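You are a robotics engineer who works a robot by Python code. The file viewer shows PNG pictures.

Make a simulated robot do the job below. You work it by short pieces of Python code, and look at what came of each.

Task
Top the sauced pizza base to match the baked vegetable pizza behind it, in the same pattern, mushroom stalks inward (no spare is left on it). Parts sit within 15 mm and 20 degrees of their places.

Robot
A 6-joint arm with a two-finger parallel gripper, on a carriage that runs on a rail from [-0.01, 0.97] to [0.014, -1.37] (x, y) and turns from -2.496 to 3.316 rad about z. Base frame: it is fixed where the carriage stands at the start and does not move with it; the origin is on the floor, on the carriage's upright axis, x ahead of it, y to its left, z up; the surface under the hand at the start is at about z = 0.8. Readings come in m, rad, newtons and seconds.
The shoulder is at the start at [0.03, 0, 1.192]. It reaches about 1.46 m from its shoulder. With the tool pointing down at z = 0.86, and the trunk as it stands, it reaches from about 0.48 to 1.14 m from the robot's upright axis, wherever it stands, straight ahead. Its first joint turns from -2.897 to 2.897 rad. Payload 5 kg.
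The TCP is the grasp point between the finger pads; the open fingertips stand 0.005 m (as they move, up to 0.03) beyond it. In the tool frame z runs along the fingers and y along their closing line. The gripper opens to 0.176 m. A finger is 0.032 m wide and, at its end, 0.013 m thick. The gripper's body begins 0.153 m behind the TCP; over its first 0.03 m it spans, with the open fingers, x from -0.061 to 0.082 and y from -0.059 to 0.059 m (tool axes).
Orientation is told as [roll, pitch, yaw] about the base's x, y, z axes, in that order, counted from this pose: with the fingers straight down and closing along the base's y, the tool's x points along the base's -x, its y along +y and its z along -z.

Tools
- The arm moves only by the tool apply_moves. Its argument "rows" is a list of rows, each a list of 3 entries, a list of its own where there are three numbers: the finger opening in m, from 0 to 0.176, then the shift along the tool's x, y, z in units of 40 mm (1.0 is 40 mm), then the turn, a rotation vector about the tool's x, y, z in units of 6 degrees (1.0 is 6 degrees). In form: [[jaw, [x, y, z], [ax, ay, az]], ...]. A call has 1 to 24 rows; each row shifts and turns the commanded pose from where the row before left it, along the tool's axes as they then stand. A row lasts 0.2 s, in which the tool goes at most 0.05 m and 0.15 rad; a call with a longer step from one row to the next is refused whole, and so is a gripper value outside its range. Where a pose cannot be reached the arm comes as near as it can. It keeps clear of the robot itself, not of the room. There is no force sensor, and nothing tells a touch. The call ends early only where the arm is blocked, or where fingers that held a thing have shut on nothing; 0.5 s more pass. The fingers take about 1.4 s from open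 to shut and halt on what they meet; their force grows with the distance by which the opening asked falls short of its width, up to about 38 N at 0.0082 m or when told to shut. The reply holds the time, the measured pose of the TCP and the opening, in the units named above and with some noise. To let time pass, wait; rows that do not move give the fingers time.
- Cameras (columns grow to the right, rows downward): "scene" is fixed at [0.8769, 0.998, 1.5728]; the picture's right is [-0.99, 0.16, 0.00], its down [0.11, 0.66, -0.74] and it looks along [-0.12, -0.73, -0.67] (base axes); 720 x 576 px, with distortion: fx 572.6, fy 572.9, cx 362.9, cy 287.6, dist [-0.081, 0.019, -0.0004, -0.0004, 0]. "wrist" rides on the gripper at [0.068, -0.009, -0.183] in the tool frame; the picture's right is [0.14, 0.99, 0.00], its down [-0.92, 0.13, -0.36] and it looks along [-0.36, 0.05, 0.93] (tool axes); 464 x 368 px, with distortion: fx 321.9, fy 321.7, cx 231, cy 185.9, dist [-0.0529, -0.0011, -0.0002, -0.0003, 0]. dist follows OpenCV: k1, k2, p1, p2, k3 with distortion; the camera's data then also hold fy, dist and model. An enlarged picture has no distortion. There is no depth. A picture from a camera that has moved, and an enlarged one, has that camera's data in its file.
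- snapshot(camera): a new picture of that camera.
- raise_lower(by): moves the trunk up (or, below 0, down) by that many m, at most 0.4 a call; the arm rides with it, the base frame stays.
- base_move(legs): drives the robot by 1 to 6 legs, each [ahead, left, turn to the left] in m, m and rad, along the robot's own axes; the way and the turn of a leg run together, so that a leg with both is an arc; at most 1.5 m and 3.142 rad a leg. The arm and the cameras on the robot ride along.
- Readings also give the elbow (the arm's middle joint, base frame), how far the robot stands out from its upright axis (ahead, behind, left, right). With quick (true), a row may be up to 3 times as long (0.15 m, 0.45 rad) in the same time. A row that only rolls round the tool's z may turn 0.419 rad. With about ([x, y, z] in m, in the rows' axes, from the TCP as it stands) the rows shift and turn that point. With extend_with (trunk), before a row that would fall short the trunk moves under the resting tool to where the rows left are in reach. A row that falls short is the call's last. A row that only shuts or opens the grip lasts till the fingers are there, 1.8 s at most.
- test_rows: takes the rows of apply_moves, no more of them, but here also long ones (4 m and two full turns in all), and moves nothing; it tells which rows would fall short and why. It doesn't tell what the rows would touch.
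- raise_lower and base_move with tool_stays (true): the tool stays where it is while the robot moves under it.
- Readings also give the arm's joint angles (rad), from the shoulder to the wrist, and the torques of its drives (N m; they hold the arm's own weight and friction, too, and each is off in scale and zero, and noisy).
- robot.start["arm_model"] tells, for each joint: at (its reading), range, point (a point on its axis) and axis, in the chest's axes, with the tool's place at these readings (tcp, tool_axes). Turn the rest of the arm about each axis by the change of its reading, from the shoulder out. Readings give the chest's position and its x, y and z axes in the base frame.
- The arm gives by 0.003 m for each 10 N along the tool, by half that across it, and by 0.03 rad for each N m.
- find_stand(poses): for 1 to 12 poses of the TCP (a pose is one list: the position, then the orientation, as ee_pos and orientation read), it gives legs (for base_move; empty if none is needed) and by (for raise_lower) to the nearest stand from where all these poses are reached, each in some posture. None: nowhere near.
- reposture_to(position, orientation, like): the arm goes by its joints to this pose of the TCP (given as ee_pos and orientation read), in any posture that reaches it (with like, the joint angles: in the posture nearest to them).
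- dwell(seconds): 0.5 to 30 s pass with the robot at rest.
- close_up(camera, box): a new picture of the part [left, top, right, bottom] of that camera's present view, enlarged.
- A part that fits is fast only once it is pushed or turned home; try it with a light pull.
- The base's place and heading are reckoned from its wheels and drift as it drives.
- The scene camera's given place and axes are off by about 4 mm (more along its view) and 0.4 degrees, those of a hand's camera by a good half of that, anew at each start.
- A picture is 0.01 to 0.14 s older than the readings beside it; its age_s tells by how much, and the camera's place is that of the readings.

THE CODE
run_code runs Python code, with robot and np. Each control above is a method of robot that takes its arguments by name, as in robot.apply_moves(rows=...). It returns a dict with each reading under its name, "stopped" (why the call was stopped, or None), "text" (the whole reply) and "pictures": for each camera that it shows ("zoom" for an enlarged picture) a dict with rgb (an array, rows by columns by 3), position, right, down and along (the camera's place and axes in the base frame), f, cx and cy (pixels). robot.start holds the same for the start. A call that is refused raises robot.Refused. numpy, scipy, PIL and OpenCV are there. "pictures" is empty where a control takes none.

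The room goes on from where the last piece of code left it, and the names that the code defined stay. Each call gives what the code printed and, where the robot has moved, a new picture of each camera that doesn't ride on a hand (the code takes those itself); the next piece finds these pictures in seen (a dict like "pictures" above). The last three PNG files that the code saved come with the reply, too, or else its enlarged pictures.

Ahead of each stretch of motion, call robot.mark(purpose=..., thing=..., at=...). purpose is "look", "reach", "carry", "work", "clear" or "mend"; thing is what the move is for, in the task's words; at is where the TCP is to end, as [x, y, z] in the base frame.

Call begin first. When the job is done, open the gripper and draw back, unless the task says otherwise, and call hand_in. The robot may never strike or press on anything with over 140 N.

Request:
begin()

```text
The code runs in /workdir/runs/start0.
clock: 0.0
ee_pos: [0.6191, -0.104, 1.1198]
orientation: [0.0, 0.001, 0.001]
width: 0.176
joint angles: [0.176, 0.351, 0.0, 2.101, 0.0, 0.689, -0.176]
joint torques: [-0.6, -56.78, -2.53, -22.04, -0.71, 0.03, -0.28]
elbow: [0.2887, -0.0463, 1.7864]
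trunk travel left (down, up): [-0.159, 0.191]
robot x, y, heading: [0.0012, 0.0045, -0.004]
stands out: [0.684, 0.247, 1.202, 1.601]
chest position: [0.0007, 0.0009, 1.192]
chest axes: [[1.0, 0.0, 0.0], [0.0, 1.0, 0.0], [0.0, 0.0, 1.0]]
at 0 s; pictures: scene
```

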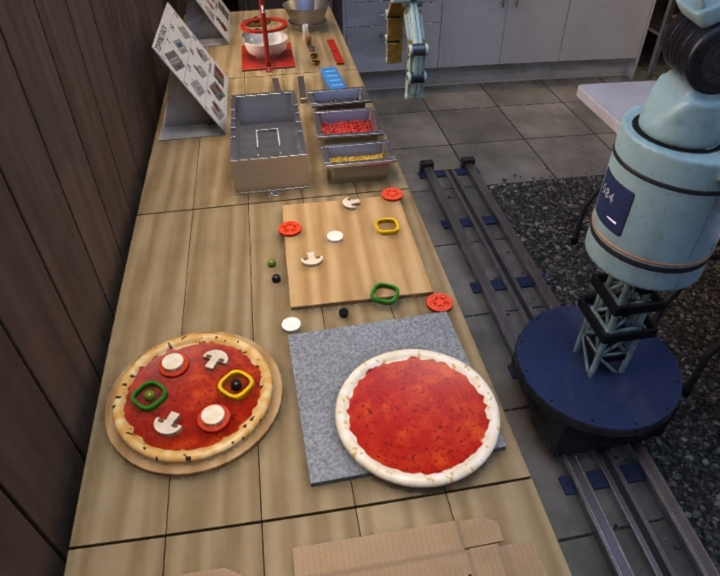

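```python
from PIL import Image
import cv2, json
print({k:v for k,v in robot.start.items() if k not in ('pictures','text')})
def save(p,name,scale=1):
    im=Image.fromarray(p['rgb'])
    if scale!=1: im=im.resize((int(im.width*scale),int(im.height*scale)),Image.LANCZOS)
    im.save(name)
r=robot.close_up(camera='scene',box=[95,315,295,485]); zb=r['pictures']['zoom']; save(zb,'baked.png')
print({k:v for k,v in zb.items() if k!='rgb'}, zb['rgb'].shape, r['text'])
r=robot.close_up(camera='scene',box=[255,175,465,345]); zt=r['pictures']['zoom']; save(zt,'tops.png')
r=robot.snapshot(camera='wrist'); w0=r['pictures']['wrist']; save(w0,'w0.png',2)
print({k:v for k,v in w0.items() if k!='rgb'})
```

```text
{'stopped': None, 'clock': 0.0, 'ee_pos': [0.6191, -0.104, 1.1198], 'orientation': [0.0, 0.001, 0.001], 'width': 0.176, 'joint angles': [0.176, 0.351, 0.0, 2.101, 0.0, 0.689, -0.176], 'joint torques': [-0.6, -56.78, -2.53, -22.04, -0.71, 0.03, -0.28], 'elbow': [0.2887, -0.0463, 1.7864], 'trunk travel left (down, up)': [-0.159, 0.191], 'robot x, y, heading': [0.0012, 0.0045, -0.004], 'stands out': [0.684, 0.247, 1.202, 1.601], 'chest position': [0.0007, 0.0009, 1.192], 'chest axes': [[1.0, 0.0, 0.0], [0.0, 1.0, 0.0], [0.0, 0.0, 1.0]], 'arm_model': {'at': [0.1761, 0.35046, 0.0, 2.1012, -0.00017, 0.68993, -0.1761], 'range': [[-2.86234, 2.86234], [-1.46608, 2.05949], [0.0, 0.0], [0.03491, 2.56563], [-2.86234, 2.86234], [-2.00713, 2.00713], [-3.00197, 3.00197]], 'point': [[0.03, 0.0, -0.178], [0.03, 0.0, 0.0], [0.0959, -0.0117, 0.183], [0.2912, -0.0465, 0.5947], [0.4197, -0.0693, 0.5072], [0.6201, -0.105, 0.2605], [0.6201, -0.105, 0.1905]], 'axis': [[0.0, 0.0, -1.0], [0.1752, 0.9845, 0.0], [0.0, 0.0, 0.0], [0.1752, 0.9845, 0.0], [0.6266, -0.1115, -0.7713], [0.1751, 0.9846, -0.0001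], [0.0, -0.0001, -1.0]], 'slides': [False, False, False, False, False, False, False], 'tcp': [0.6201, -0.105, -0.0725], 'tool_axes': [[-1.0, -0.0001, 0.0], [-0.0001, 1.0, -0.0001], [0.0, -0.0001, -1.0]]}}
{'position': array([0.8769, 0.998 , 1.5728]), 'right': array([-0.9872,  0.1594,  0.    ]), 'down': array([ 0.1067,  0.6606, -0.7431]), 'along': array([-0.1184, -0.7336, -0.6692]), 'f': 1889.6, 'cx': 925.9, 'cy': -90.6, 'age_s': 0.089} (579, 720, 3) 3.30 times; it has an f, cx and cy of its own
{'position': array([ 0.5519, -0.1135,  1.3034]), 'right': array([-1.391e-01,  9.903e-01, -7.000e-04]), 'down': array([0.9231, 0.1299, 0.362 ]), 'along': array([ 0.3585,  0.0496, -0.9322]), 'f': 321.9, 'cx': 231.0, 'cy': 185.9, 'fy': 321.7, 'dist': array([-0.0529, -0.0011, -0.0002, -0.0003,  0.    ]), 'model': 'radial', 'age_s': 0.037}
at 0 s; pictures: baked.png, tops.png, w0.png
```

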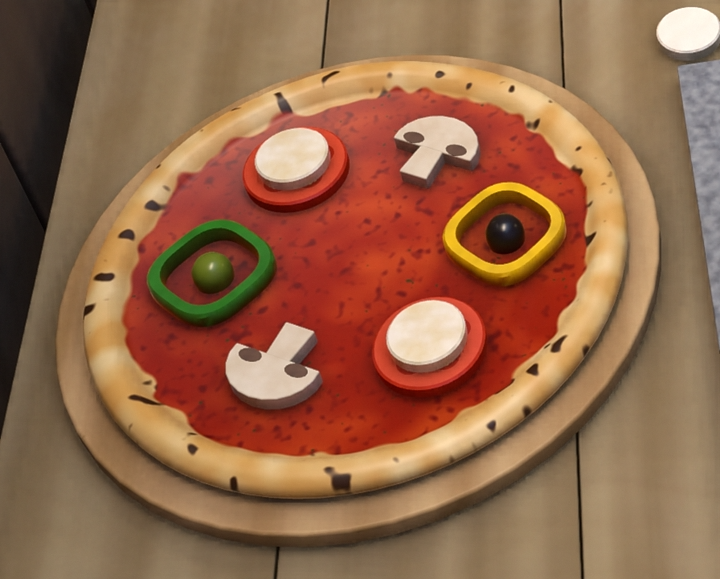

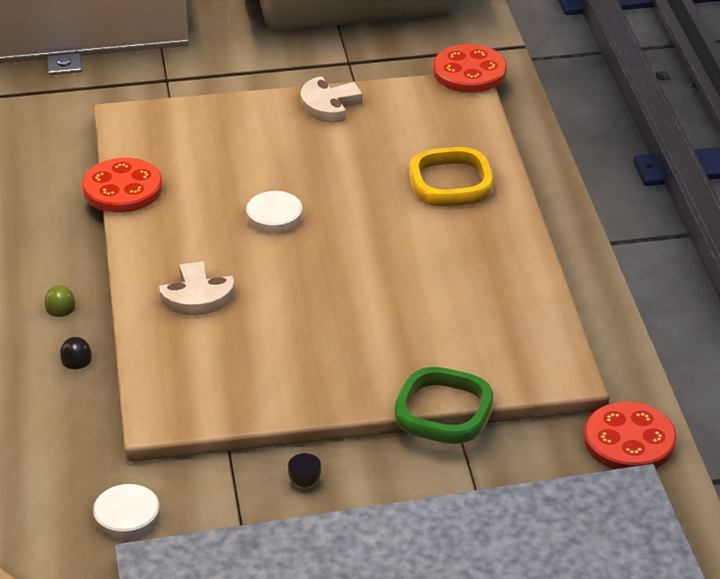

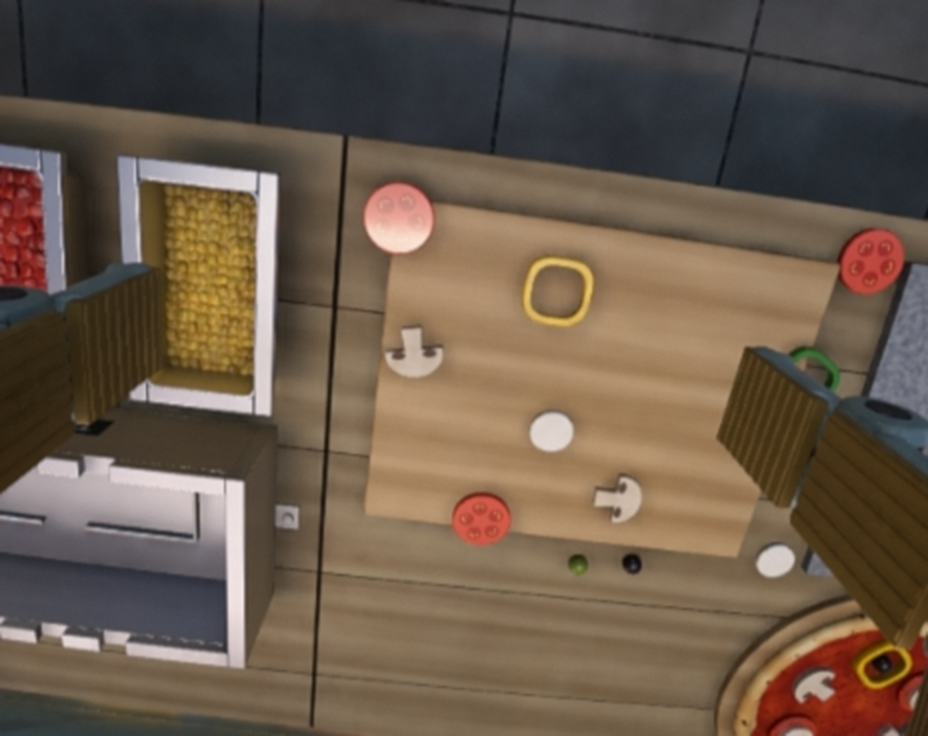

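```python
def zoom(cam,box,name=None):
    p=robot.close_up(camera=cam,box=box)['pictures']['zoom']
    if name: save(p,name)
    return p
z1=zoom('scene',[255,240,375,336],'z1.png')
z2=zoom('scene',[345,240,465,336],'z2.png')
z3=zoom('scene',[320,335,520,495],'z3.png')
sc=robot.snapshot(camera='scene')['pictures']['scene']
print({k:v for k,v in sc.items() if k!='rgb'})
```

```text
{'position': array([0.8769, 0.998 , 1.5728]), 'right': array([-0.9872,  0.1594,  0.    ]), 'down': array([ 0.1067,  0.6606, -0.7431]), 'along': array([-0.1184, -0.7336, -0.6692]), 'f': 572.6, 'cx': 362.9, 'cy': 287.6, 'fy': 572.9, 'dist': array([-0.081 ,  0.019 , -0.0004, -0.0004,  0.    ]), 'model': 'radial', 'age_s': 0.089}
at 0 s; pictures: z1.png, z2.png, z3.png
```

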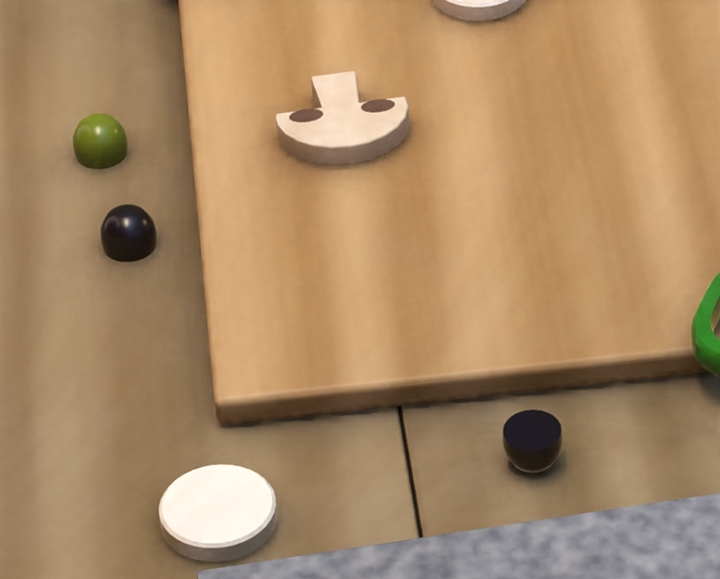

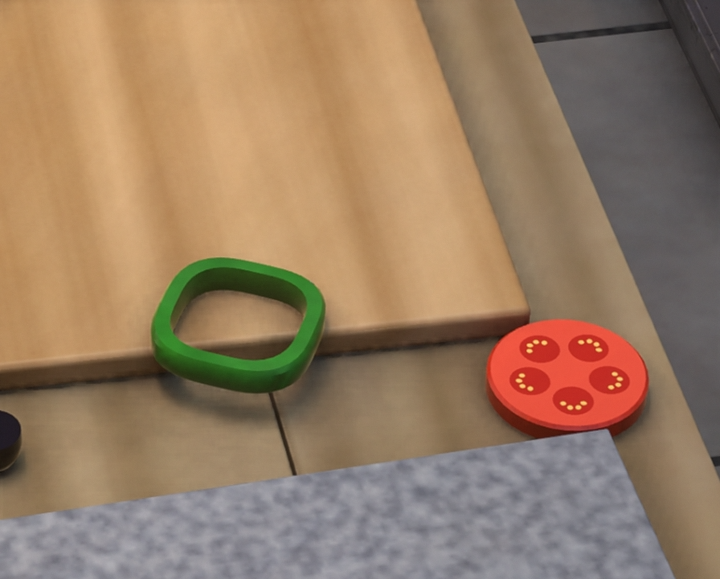

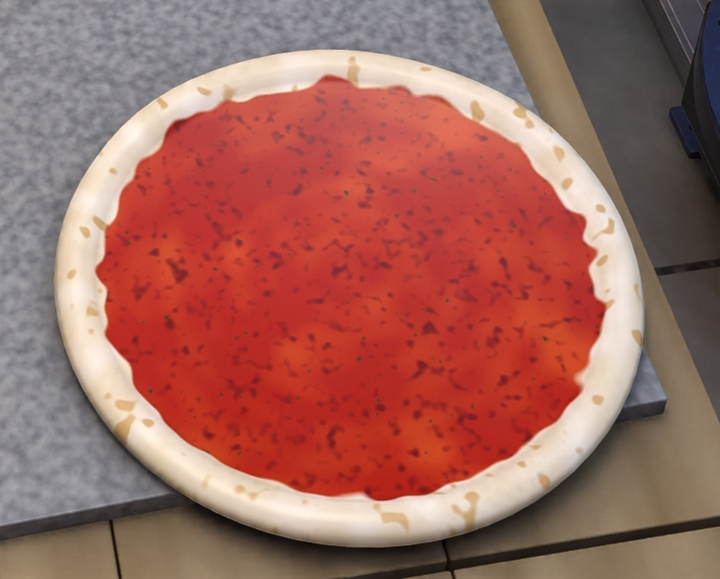

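```python
def ray(p,uv):
    uv=np.atleast_2d(np.array(uv,float))
    fy=p.get('fy',p['f'])
    if 'dist' in p:
        K=np.array([[p['f'],0,p['cx']],[0,fy,p['cy']],[0,0,1]])
        n=cv2.undistortPoints(uv.reshape(-1,1,2),K,np.array(p['dist'],float)).reshape(-1,2)
    else:
        n=np.c_[(uv[:,0]-p['cx'])/p['f'],(uv[:,1]-p['cy'])/fy]
    d=n[:,:1]*p['right']+n[:,1:]*p['down']+p['along']
    return d/np.linalg.norm(d,axis=1,keepdims=True)
def onz(p,uv,z):
    d=ray(p,uv); t=(z-p['position'][2])/d[:,2]
    return np.squeeze(p['position']+d*t[:,None])
def proj(p,P):
    P=np.atleast_2d(np.array(P,float))-p['position']
    x=P@p['right']/(P@p['along']); y=P@p['down']/(P@p['along'])
    if 'dist' in p:
        k1,k2,p1,p2,k3=p['dist']; r2=x*x+y*y; s=1+k1*r2+k2*r2*r2+k3*r2**3
        x,y=x*s+2*p1*x*y+p2*(r2+2*x*x), y*s+p1*(r2+2*y*y)+2*p2*x*y
    return np.squeeze(np.c_[x*p['f']+p['cx'],y*p.get('fy',p['f'])+p['cy']])
def tri(obs):
    A=np.zeros((3,3));b=np.zeros(3)
    for p,uv in obs:
        d=ray(p,uv)[0];M=np.eye(3)-np.outer(d,d);A+=M;b+=M@p['position']
    X=np.linalg.solve(A,b)
    res=[np.linalg.norm(np.cross(X-p['position'],ray(p,uv)[0])) for p,uv in obs]
    return X,np.round(res,4)
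def ortho(p,c,half,z,res=0.0005,grid=0.05):
    # top view: up = +x, left = +y
    n=int(2*half/res)
    xs=c[0]+half-(np.arange(n)+.5)*res; ys=c[1]+half-(np.arange(n)+.5)*res
    X,Y=np.meshgrid(xs,ys,indexing='ij')
    uv=proj(p,np.c_[X.ravel(),Y.ravel(),np.full(X.size,z)]).reshape(n,n,2).astype(np.float32)
    im=cv2.remap(p['rgb'],uv[...,0],uv[...,1],cv2.INTER_CUBIC)
    if grid:
        im=im.copy()
        for x in np.arange(np.ceil((c[0]-half)/grid),np.floor((c[0]+half)/grid)+1)*grid:
            i=int(round((c[0]+half-x)/res-.5)); cv2.putText(im,'%.2f'%x,(2,i),0,.4,(0,255,255),1)
            for y in np.arange(np.ceil((c[1]-half)/grid),np.floor((c[1]+half)/grid)+1)*grid:
                j=int(round((c[1]+half-y)/res-.5)); cv2.drawMarker(im,(j,i),(0,255,255),0,7,1); cv2.putText(im,'%.2f'%y,(j-15,12),0,.4,(0,255,255),1)
    return im
np.set_printoptions(precision=4,suppress=True)
wa=zoom('wrist',[170,80,310,192],'wa.png')
wb=zoom('wrist',[210,190,350,302],'wb.png')
wc=zoom('wrist',[344,105,464,200],'wc.png')
```

```text
at 0 s; pictures: wa.png, wb.png, wc.png
```

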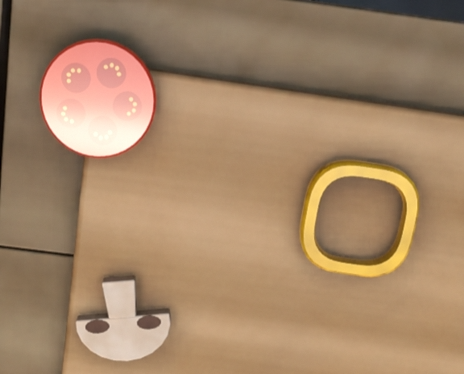

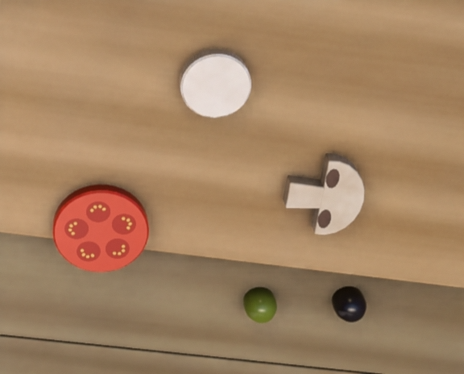

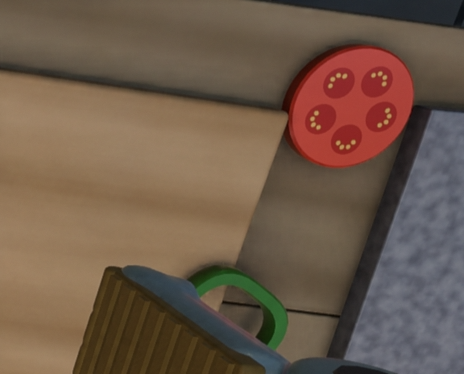

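```python
pairs={
'tomA(far corner)':[(zt,(470,65)),(wa,(97.5,99))],
'tomB(board edge)':[(zt,(122,180.5)),(wb,(101,231))],
'tomC(table)':[(z2,(568,373)),(wc,(352,106))],
'mozA':[(zt,(274.5,208)),(wb,(215.5,85.5))],
'mushA eye1':[(z1,(306,116)),(wb,(324,218.5))],
'mushA eye2':[(z1,(377,106)),(wb,(332.5,178))],
'mushB eye1':[(zt,(322,84)),(wa,(97,326))],
'mushB eye2':[(zt,(336,102)),(wa,(148.5,322))],
'yellow':[(zt,(451.5,171)),(wa,(360,220))],
'board corner':[(z2,(528,313)),(wc,(287,112))],
'gol':[(z1,(100,143)),(wb,(260,304))],
'bol':[(z1,(128.5,235)),(wb,(349,303.5))],
'mozB':[(z1,(218,505)),(w0,(387.8,280))],
'board corner2':[(z1,(217,404)),(w0,(369,277.5))],
'board corner3':[(zt,(96,104)),(w0,(183,257))],
}
for k,o in pairs.items(): print(k,*tri(o))
Image.fromarray(ortho(zb,(1.05,0.33),0.2,0.825)).save('ob.png')
Image.fromarray(ortho(z3,(0.68,0.45),0.2,0.825)).save('o3.png')
Image.fromarray(ortho(zt,(0.68,0.0),0.26,0.82,res=0.0006)).save('ot.png')
```

```text
tomA(far corner) [ 0.6215 -0.1504  0.8199] [0.0021 0.0021]
tomB(board edge) [ 0.8736 -0.0506  0.8204] [0.0015 0.0015]
tomC(table) [0.6021 0.2232 0.8069] [0.002 0.002]
mozA [ 0.7789 -0.0056  0.8198] [0.0018 0.0018]
mushA eye1 [0.8482 0.0666 0.8215] [0.0017 0.0017]
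mushA eye2 [0.8232 0.0654 0.8216] [0.0015 0.0015]
mushB eye1 [ 0.7286 -0.1394  0.8225] [0.0017 0.0017]
mushB eye2 [ 0.7226 -0.1149  0.8231] [0.002 0.002]
yellow [ 0.6594 -0.0237  0.8221] [0.002 0.002]
board corner [0.6083 0.1953 0.8091] [0.0018 0.0018]
gol [0.9202 0.0494 0.8048] [0.0015 0.0015]
bol [0.9128 0.1001 0.8045] [0.0016 0.0016]
mozB [0.8909 0.2361 0.8063] [0.0012 0.0012]
board corner2 [0.8876 0.1952 0.8104] [0.0006 0.0006]
board corner3 [ 0.8856 -0.1529  0.814 ] [0.0017 0.0017]
at 0 s; pictures: ob.png, o3.png, ot.png
```

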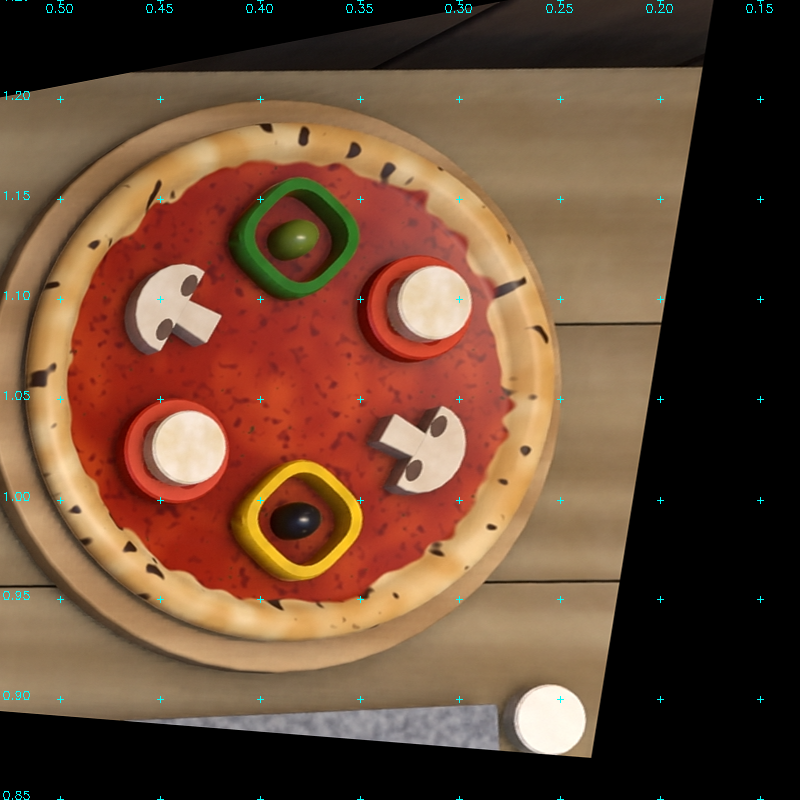

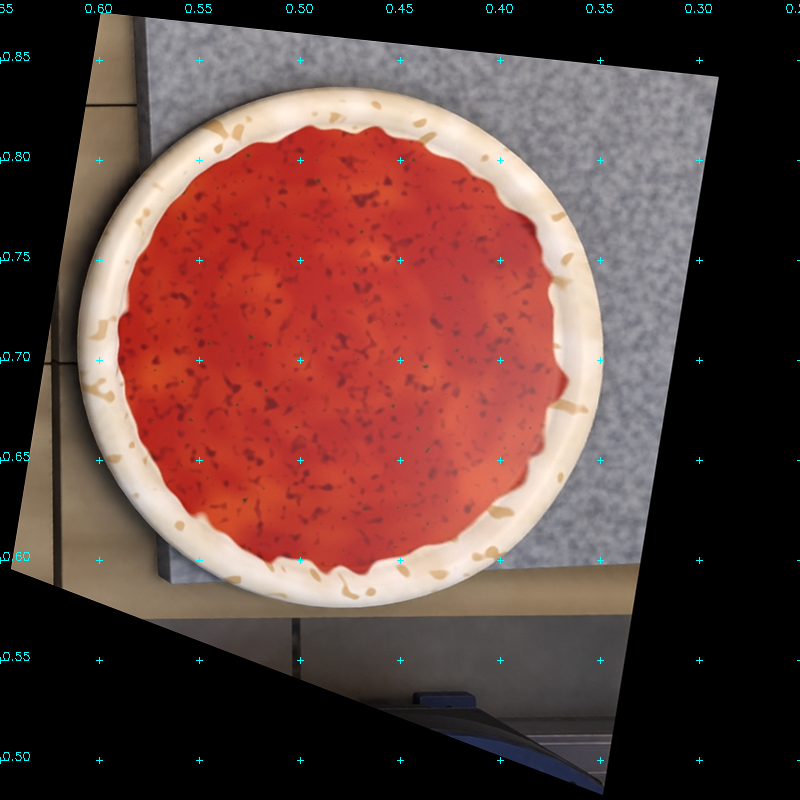

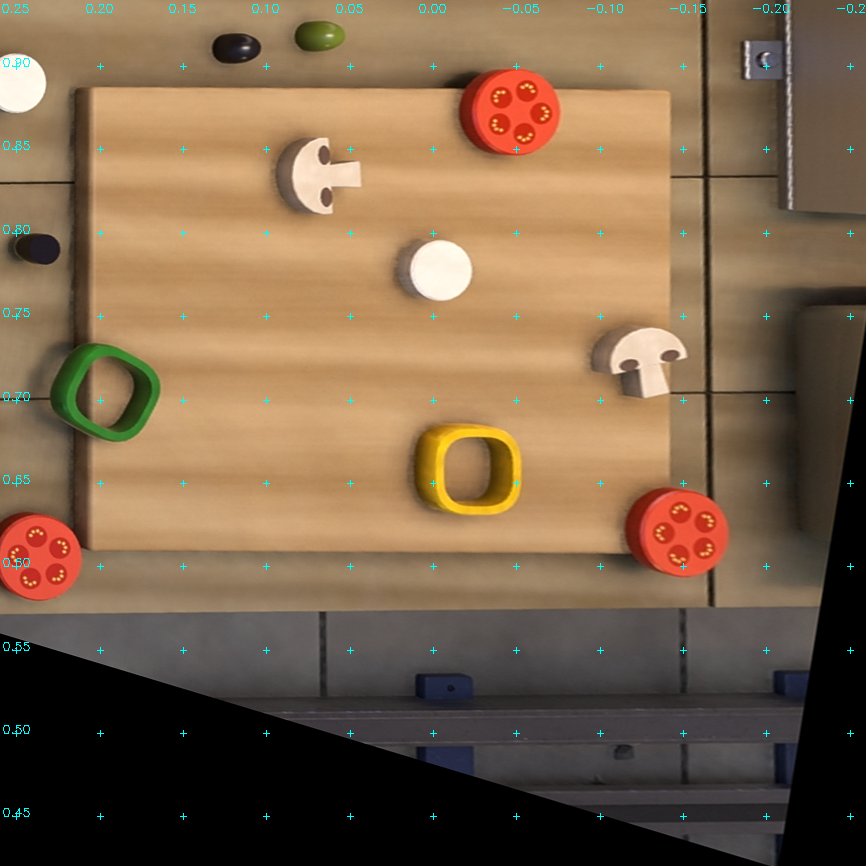

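```python
g0=zoom('scene',[345,0,475,104],'g0.png')
b1=zoom('scene',[120,340,220,420],'b1.png')
b2=zoom('scene',[170,360,270,440],'b2.png')
```

```text
at 0 s; pictures: g0.png, b1.png, b2.png
```

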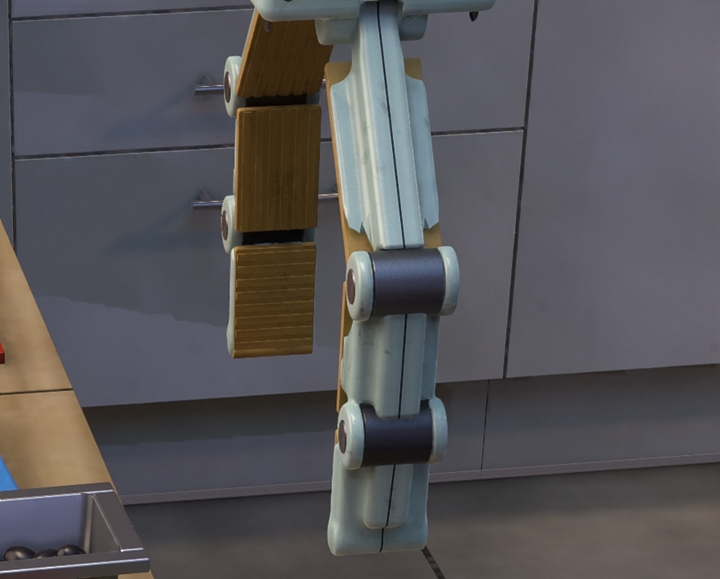

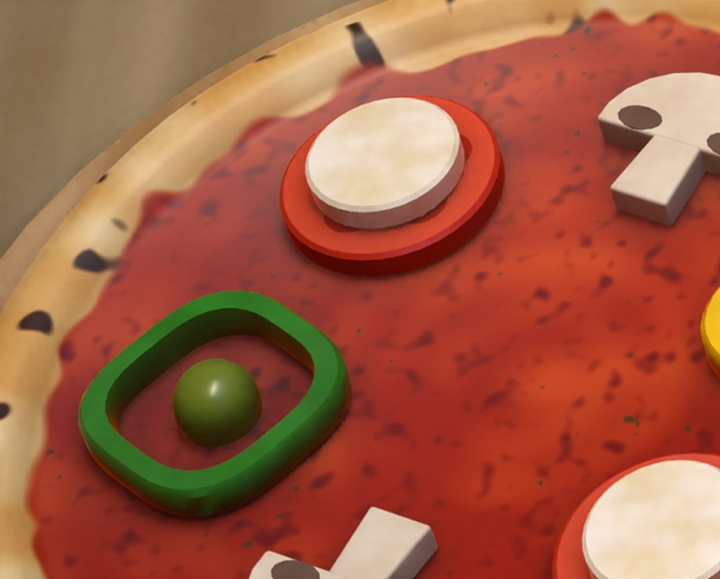

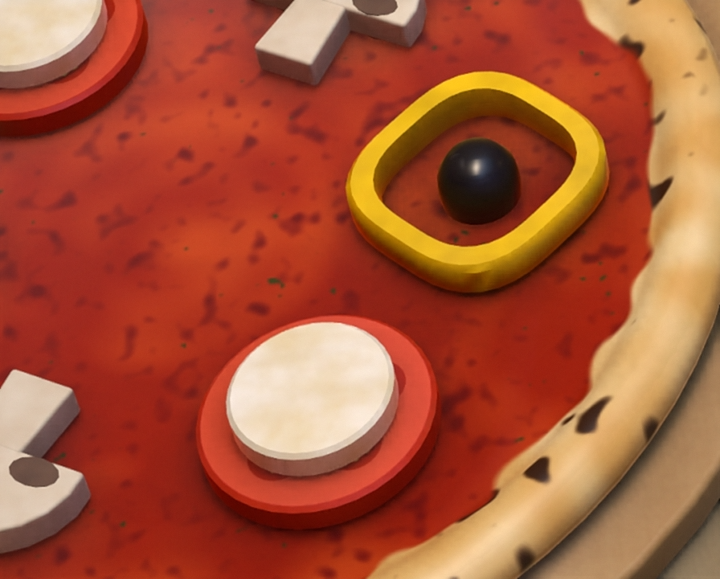

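```python
from scipy.spatial.transform import Rotation as Rot
R0=np.diag([-1.,1,-1])
def Rof(o): return Rot.from_euler('xyz',o).as_matrix()@R0
st=robot.start
P=np.array(st['ee_pos']);R=Rof(st['orientation'])
for sy in(-1,1):
  for sx in(-1,1):
    X=P+R@np.array([sx*.016,sy*.088,.005]); print(sx,sy,X,proj(g0,X),proj(w0,X)*2)
wl=zoom('wrist',[0,115,130,218],'wl.png')
wr=zoom('wrist',[334,160,464,263],'wr.png')
save(wl,'wl.png',2);save(wr,'wr.png',2)
print(robot.snapshot(camera='wrist').keys())
gr=zoom('scene',[355,270,415,318],'gr.png')
```

```text
-1 -1 [ 0.6352 -0.192   1.1148] [226.7968 374.0372] [180.3319 366.739 ]
1 -1 [ 0.6032 -0.192   1.1148] [305.6091 369.0734] [178.5395 267.7484]
-1 1 [ 0.635  -0.016   1.1148] [321.0206 559.5112] [719.9427 435.6833]
1 1 [ 0.603  -0.016   1.1148] [408.8991 553.3062] [748.5518 344.8234]
dict_keys(['stopped', 'text', 'taken', 'pictures'])
at 0 s; pictures: wl.png, wr.png, gr.png
```

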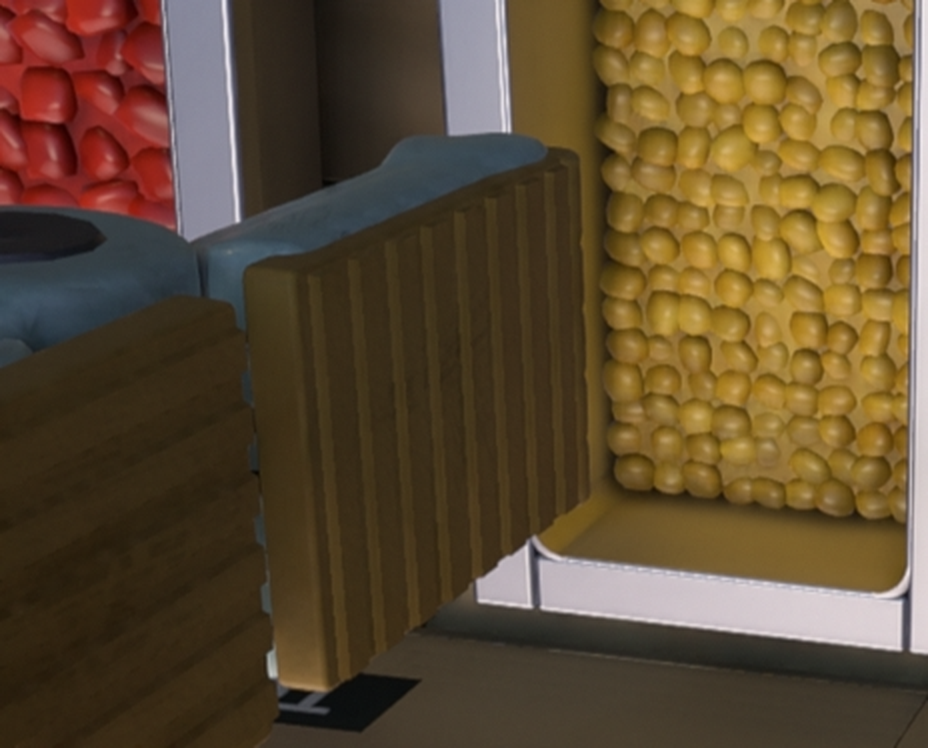

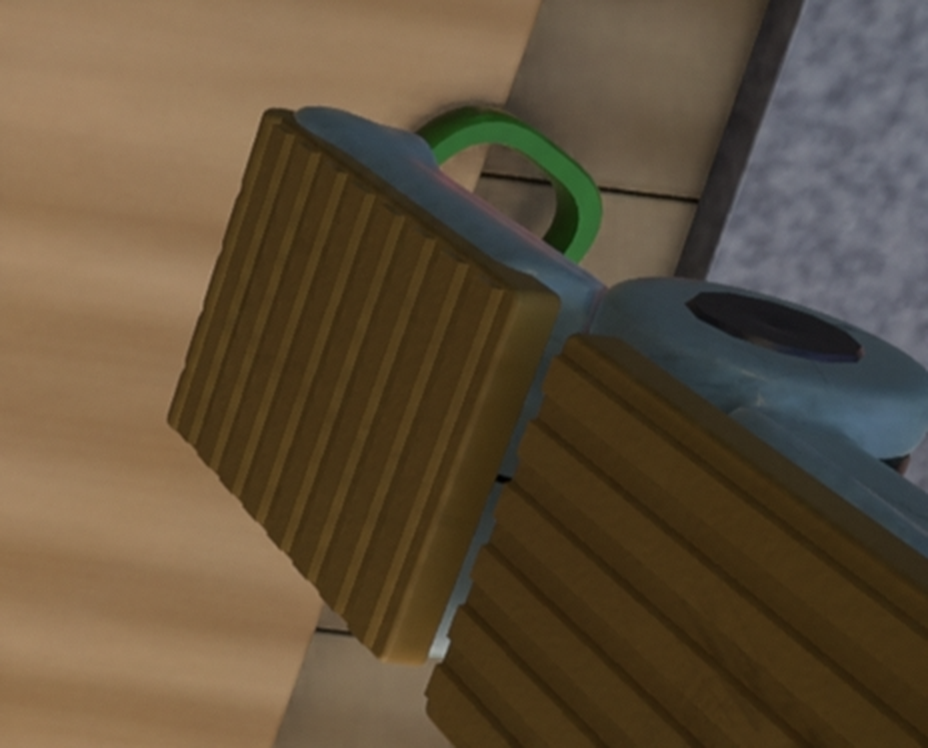

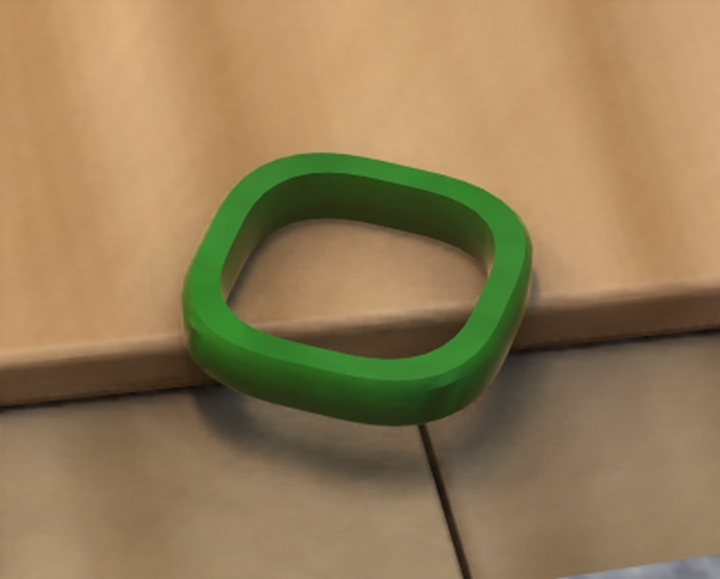

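```python
print('bin rim',tri([(sc,(397,159)),(w0,(138,87.5))]),tri([(sc,(325,168)),(w0,(135,207))]))
cmd={'p':np.array(st['ee_pos'],float),'yaw':0.0,'jaw':0.176}
def Ryaw(y): return Rot.from_euler('z',y).as_matrix()@R0
def rows_from(pts,yaws,jaws):
    rows=[];p=cmd['p'].copy();y=cmd['yaw']
    for q,yy,j in zip(pts,yaws,jaws):
        d=Ryaw(y).T@(np.array(q)-p)
        rows.append([float(j),[float(v) for v in d/0.04],[0.,0.,float(-(yy-y)/np.radians(6))]])
        p=np.array(q);y=yy
    return rows
def ease(n):
    # trapezoid speed profile
    t=(np.arange(n)+.5)/n; v=np.minimum(1,np.minimum(t,1-t)/0.25); s=np.cumsum(v); return s/s[-1]
def plan(goal,yaw=None,jaw=None,up=0.,down=0.,step=0.042,jaw_from=0.0,n=None):
    p0=cmd['p'];p3=np.array(goal,float)
    yaw=cmd['yaw'] if yaw is None else np.radians(yaw); jaw=cmd['jaw'] if jaw is None else jaw
    Z=np.array([0,0,1.])
    C=np.array([p0,p0+Z*up*.6,p0+Z*up,p3+Z*down,p3+Z*down*.6,p3])
    from scipy.special import comb
    t=np.linspace(0,1,600)[:,None]
    B=sum(comb(5,i)*t**i*(1-t)**(5-i)*C[i] for i in range(6))
    L=np.r_[0,np.cumsum(np.linalg.norm(np.diff(B,axis=0),axis=1))]+np.arange(600)*1e-12
    dy=yaw-cmd['yaw']
    a=min(0.3,0.02/L[-1]) if up>0 else 0
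    def gen(n):
        s=ease(n) if n>2 else (np.arange(n)+1)/n
        pts=np.c_[[np.interp(s*L[-1],L,B[:,k]) for k in range(3)]].T
        u=np.clip((s-a)/(1-a),0,1)
        yaws=cmd['yaw']+dy*u
        jaws=[jaw if (si*L[-1]>=jaw_from) else cmd['jaw'] for si in np.r_[0,s[:-1]]]
        return pts,yaws,jaws
    if n is None:
        for n in range(2,25):
            pts,yaws,jaws=gen(n)
            if np.linalg.norm(np.diff(np.r_[[p0],pts],axis=0),axis=1).max()<=step and np.abs(np.diff(np.r_[cmd['yaw'],yaws])).max()<=0.147: break
    return gen(n)
last=st
def run(pts,yaws,jaws):
    global last
    r=robot.apply_moves(rows=rows_from(pts,yaws,jaws))
    cmd['p']=np.array(pts[-1],float);cmd['yaw']=float(yaws[-1]);cmd['jaw']=float(jaws[-1]); last=r
    print('rows',len(pts),'stopped',r['stopped'],'pos',r['ee_pos'],'err',np.array(r['ee_pos'])-cmd['p'],'ori',np.degrees(r['orientation']),'w',r['width'],'t',r['clock'])
    return r
pl=plan([0.6215,-0.1504,0.885],yaw=-55,jaw=0.07,down=0.08)
print(len(pl[0]),robot.test_rows(rows=rows_from(*pl))['text'])
```

```text
bin rim (array([ 0.5966, -0.2287,  0.8689]), array([0.0029, 0.0029])) (array([ 0.7743, -0.2287,  0.8607]), array([0.0023, 0.0023]))
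9 every row is in reach
at 0 s; pictures: scene
```

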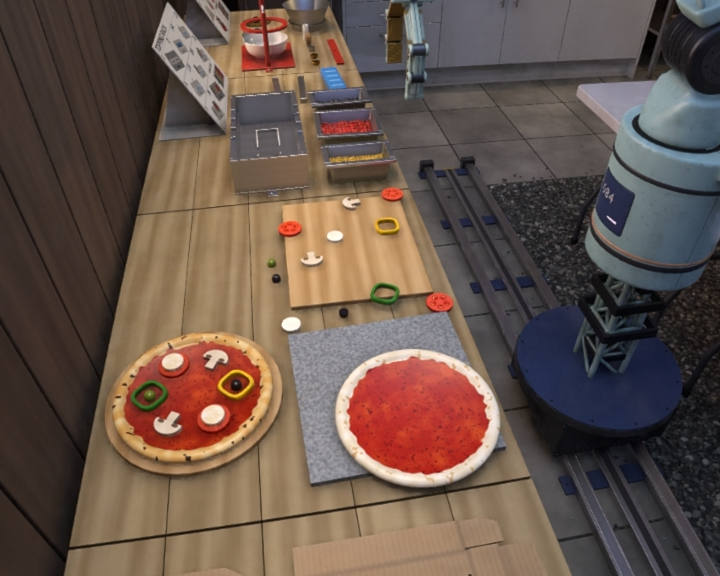

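```python
wd=zoom('wrist',[344,272,464,368])
views={'start':dict(P=np.array(st['ee_pos']),o=np.array(st['orientation']))}
robot.mark(purpose='reach',thing='tomato slice',at=[0.6215,-0.1504,0.843])
r=run(*pl)
w1=robot.snapshot(camera='wrist')['pictures']['wrist']; save(w1,'w1.png',2)
def zs(P,half=60,name=None,cam='scene',ref=None,scale=1):
    ref=sc if cam=='scene' else ref
    u,v=proj(ref,P); H,W=ref['rgb'].shape[:2]; hv=half*H/W
    u=np.clip(u,half,W-half); v=np.clip(v,hv,H-hv)
    p=robot.close_up(camera=cam,box=[int(u-half),int(v-hv),int(u+half),int(v+hv)])['pictures']['zoom']
    if name: save(p,name,scale)
    return p
s1=zs([0.6215,-0.1504,0.86],60,'s1.png'); r1=r
save(wd,'wd.png',2)
print(r['text'])
```

```text
rows 9 stopped None pos [0.6247, -0.1509, 0.8857] err [ 0.0032 -0.0005  0.0007] ori [ -0.0573   0.2292 -54.9467] w 0.0702 t 2.3
clock: 2.3
ee_pos: [0.6247, -0.1509, 0.8857]
orientation: [-0.001, 0.004, -0.959]
width: 0.0702
joint angles: [0.25, 0.696, 0.0, 2.189, 0.009, 0.257, 0.702]
joint torques: [-0.28, -73.22, -2.14, -11.6, -1.1, 0.34, -0.24]
elbow: [0.4655, -0.1149, 1.663]
joints allow a turn about the tool's z of: [2.269, -3.665]
trunk travel left (down, up): [-0.159, 0.191]
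robot x, y, heading: [0.0012, 0.0045, -0.004]
stands out: [0.696, 0.247, 1.202, 1.601]
chest position: [0.0007, 0.001, 1.192]
chest axes: [[1.0, 0.0, -0.0001], [0.0, 1.0, -0.0001], [0.0001, 0.0001, 1.0]]
at 2 s; pictures: scene, w1.png, s1.png, wd.png
```

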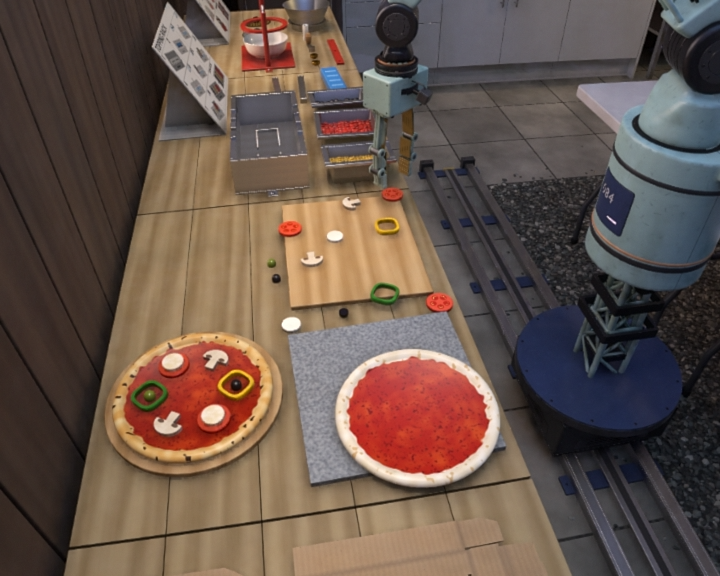

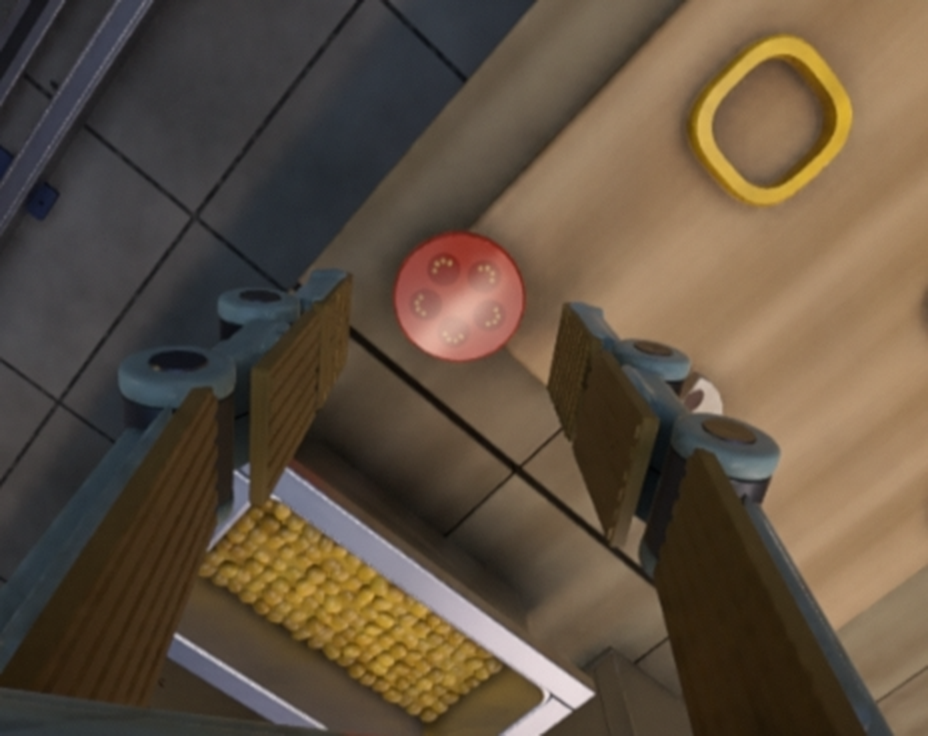

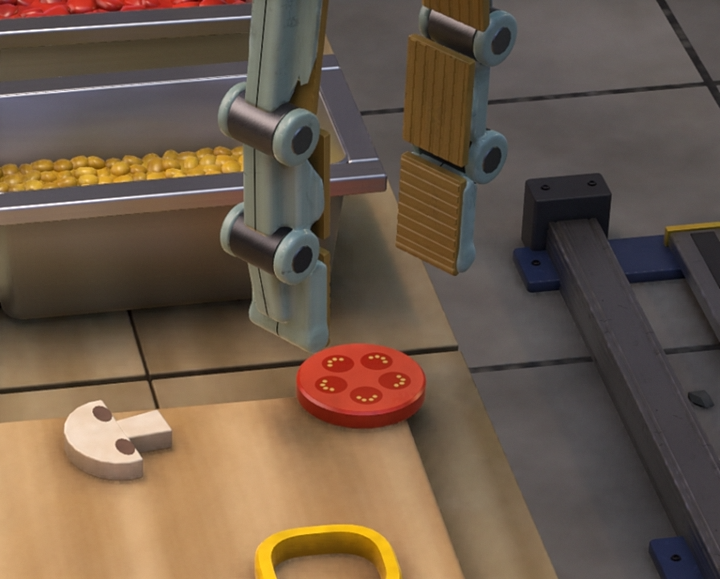

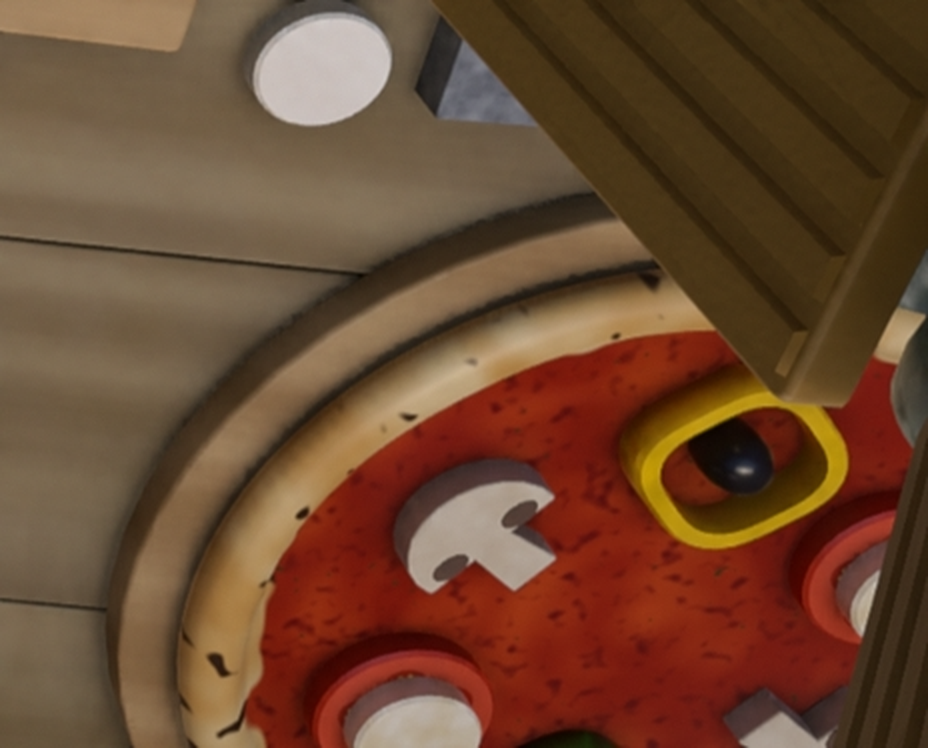

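```python
w1a=zoom('wrist',[150,95,310,222]); save(w1a,'w1a.png',2)
w1b=zoom('wrist',[320,5,450,108]); save(w1b,'w1b.png',2)
w1c=zoom('wrist',[190,210,370,353]); save(w1c,'w1c.png',2)
for p in (w1,w1a,w1b,w1c): print(p['position'],p['along'],p['right'])
for p in (w0,wa,wb,wc,wd): print(p['position'],p['along'],p['right'])
```

```text
[ 0.5791 -0.1024  1.0674] [ 0.2456 -0.2634 -0.9329] [0.7318 0.6816 0.0002]
[ 0.5791 -0.1024  1.0674] [ 0.2456 -0.2634 -0.9329] [0.7318 0.6816 0.0002]
[ 0.5791 -0.1024  1.0674] [ 0.2456 -0.2634 -0.9329] [0.7318 0.6816 0.0002]
[ 0.5791 -0.1024  1.0674] [ 0.2456 -0.2634 -0.9329] [0.7318 0.6816 0.0002]
[ 0.5519 -0.1135  1.3034] [ 0.3585  0.0496 -0.9322] [-0.1391  0.9903 -0.0007]
[ 0.5519 -0.1135  1.3034] [ 0.3585  0.0496 -0.9322] [-0.1391  0.9903 -0.0007]
[ 0.5519 -0.1135  1.3034] [ 0.3585  0.0496 -0.9322] [-0.1391  0.9903 -0.0007]
[ 0.5519 -0.1135  1.3034] [ 0.3585  0.0496 -0.9322] [-0.1391  0.9903 -0.0007]
[ 0.5519 -0.1135  1.3034] [ 0.3585  0.0496 -0.9322] [-0.1391  0.9903 -0.0007]
at 2 s; pictures: w1a.png, w1b.png, w1c.png
```

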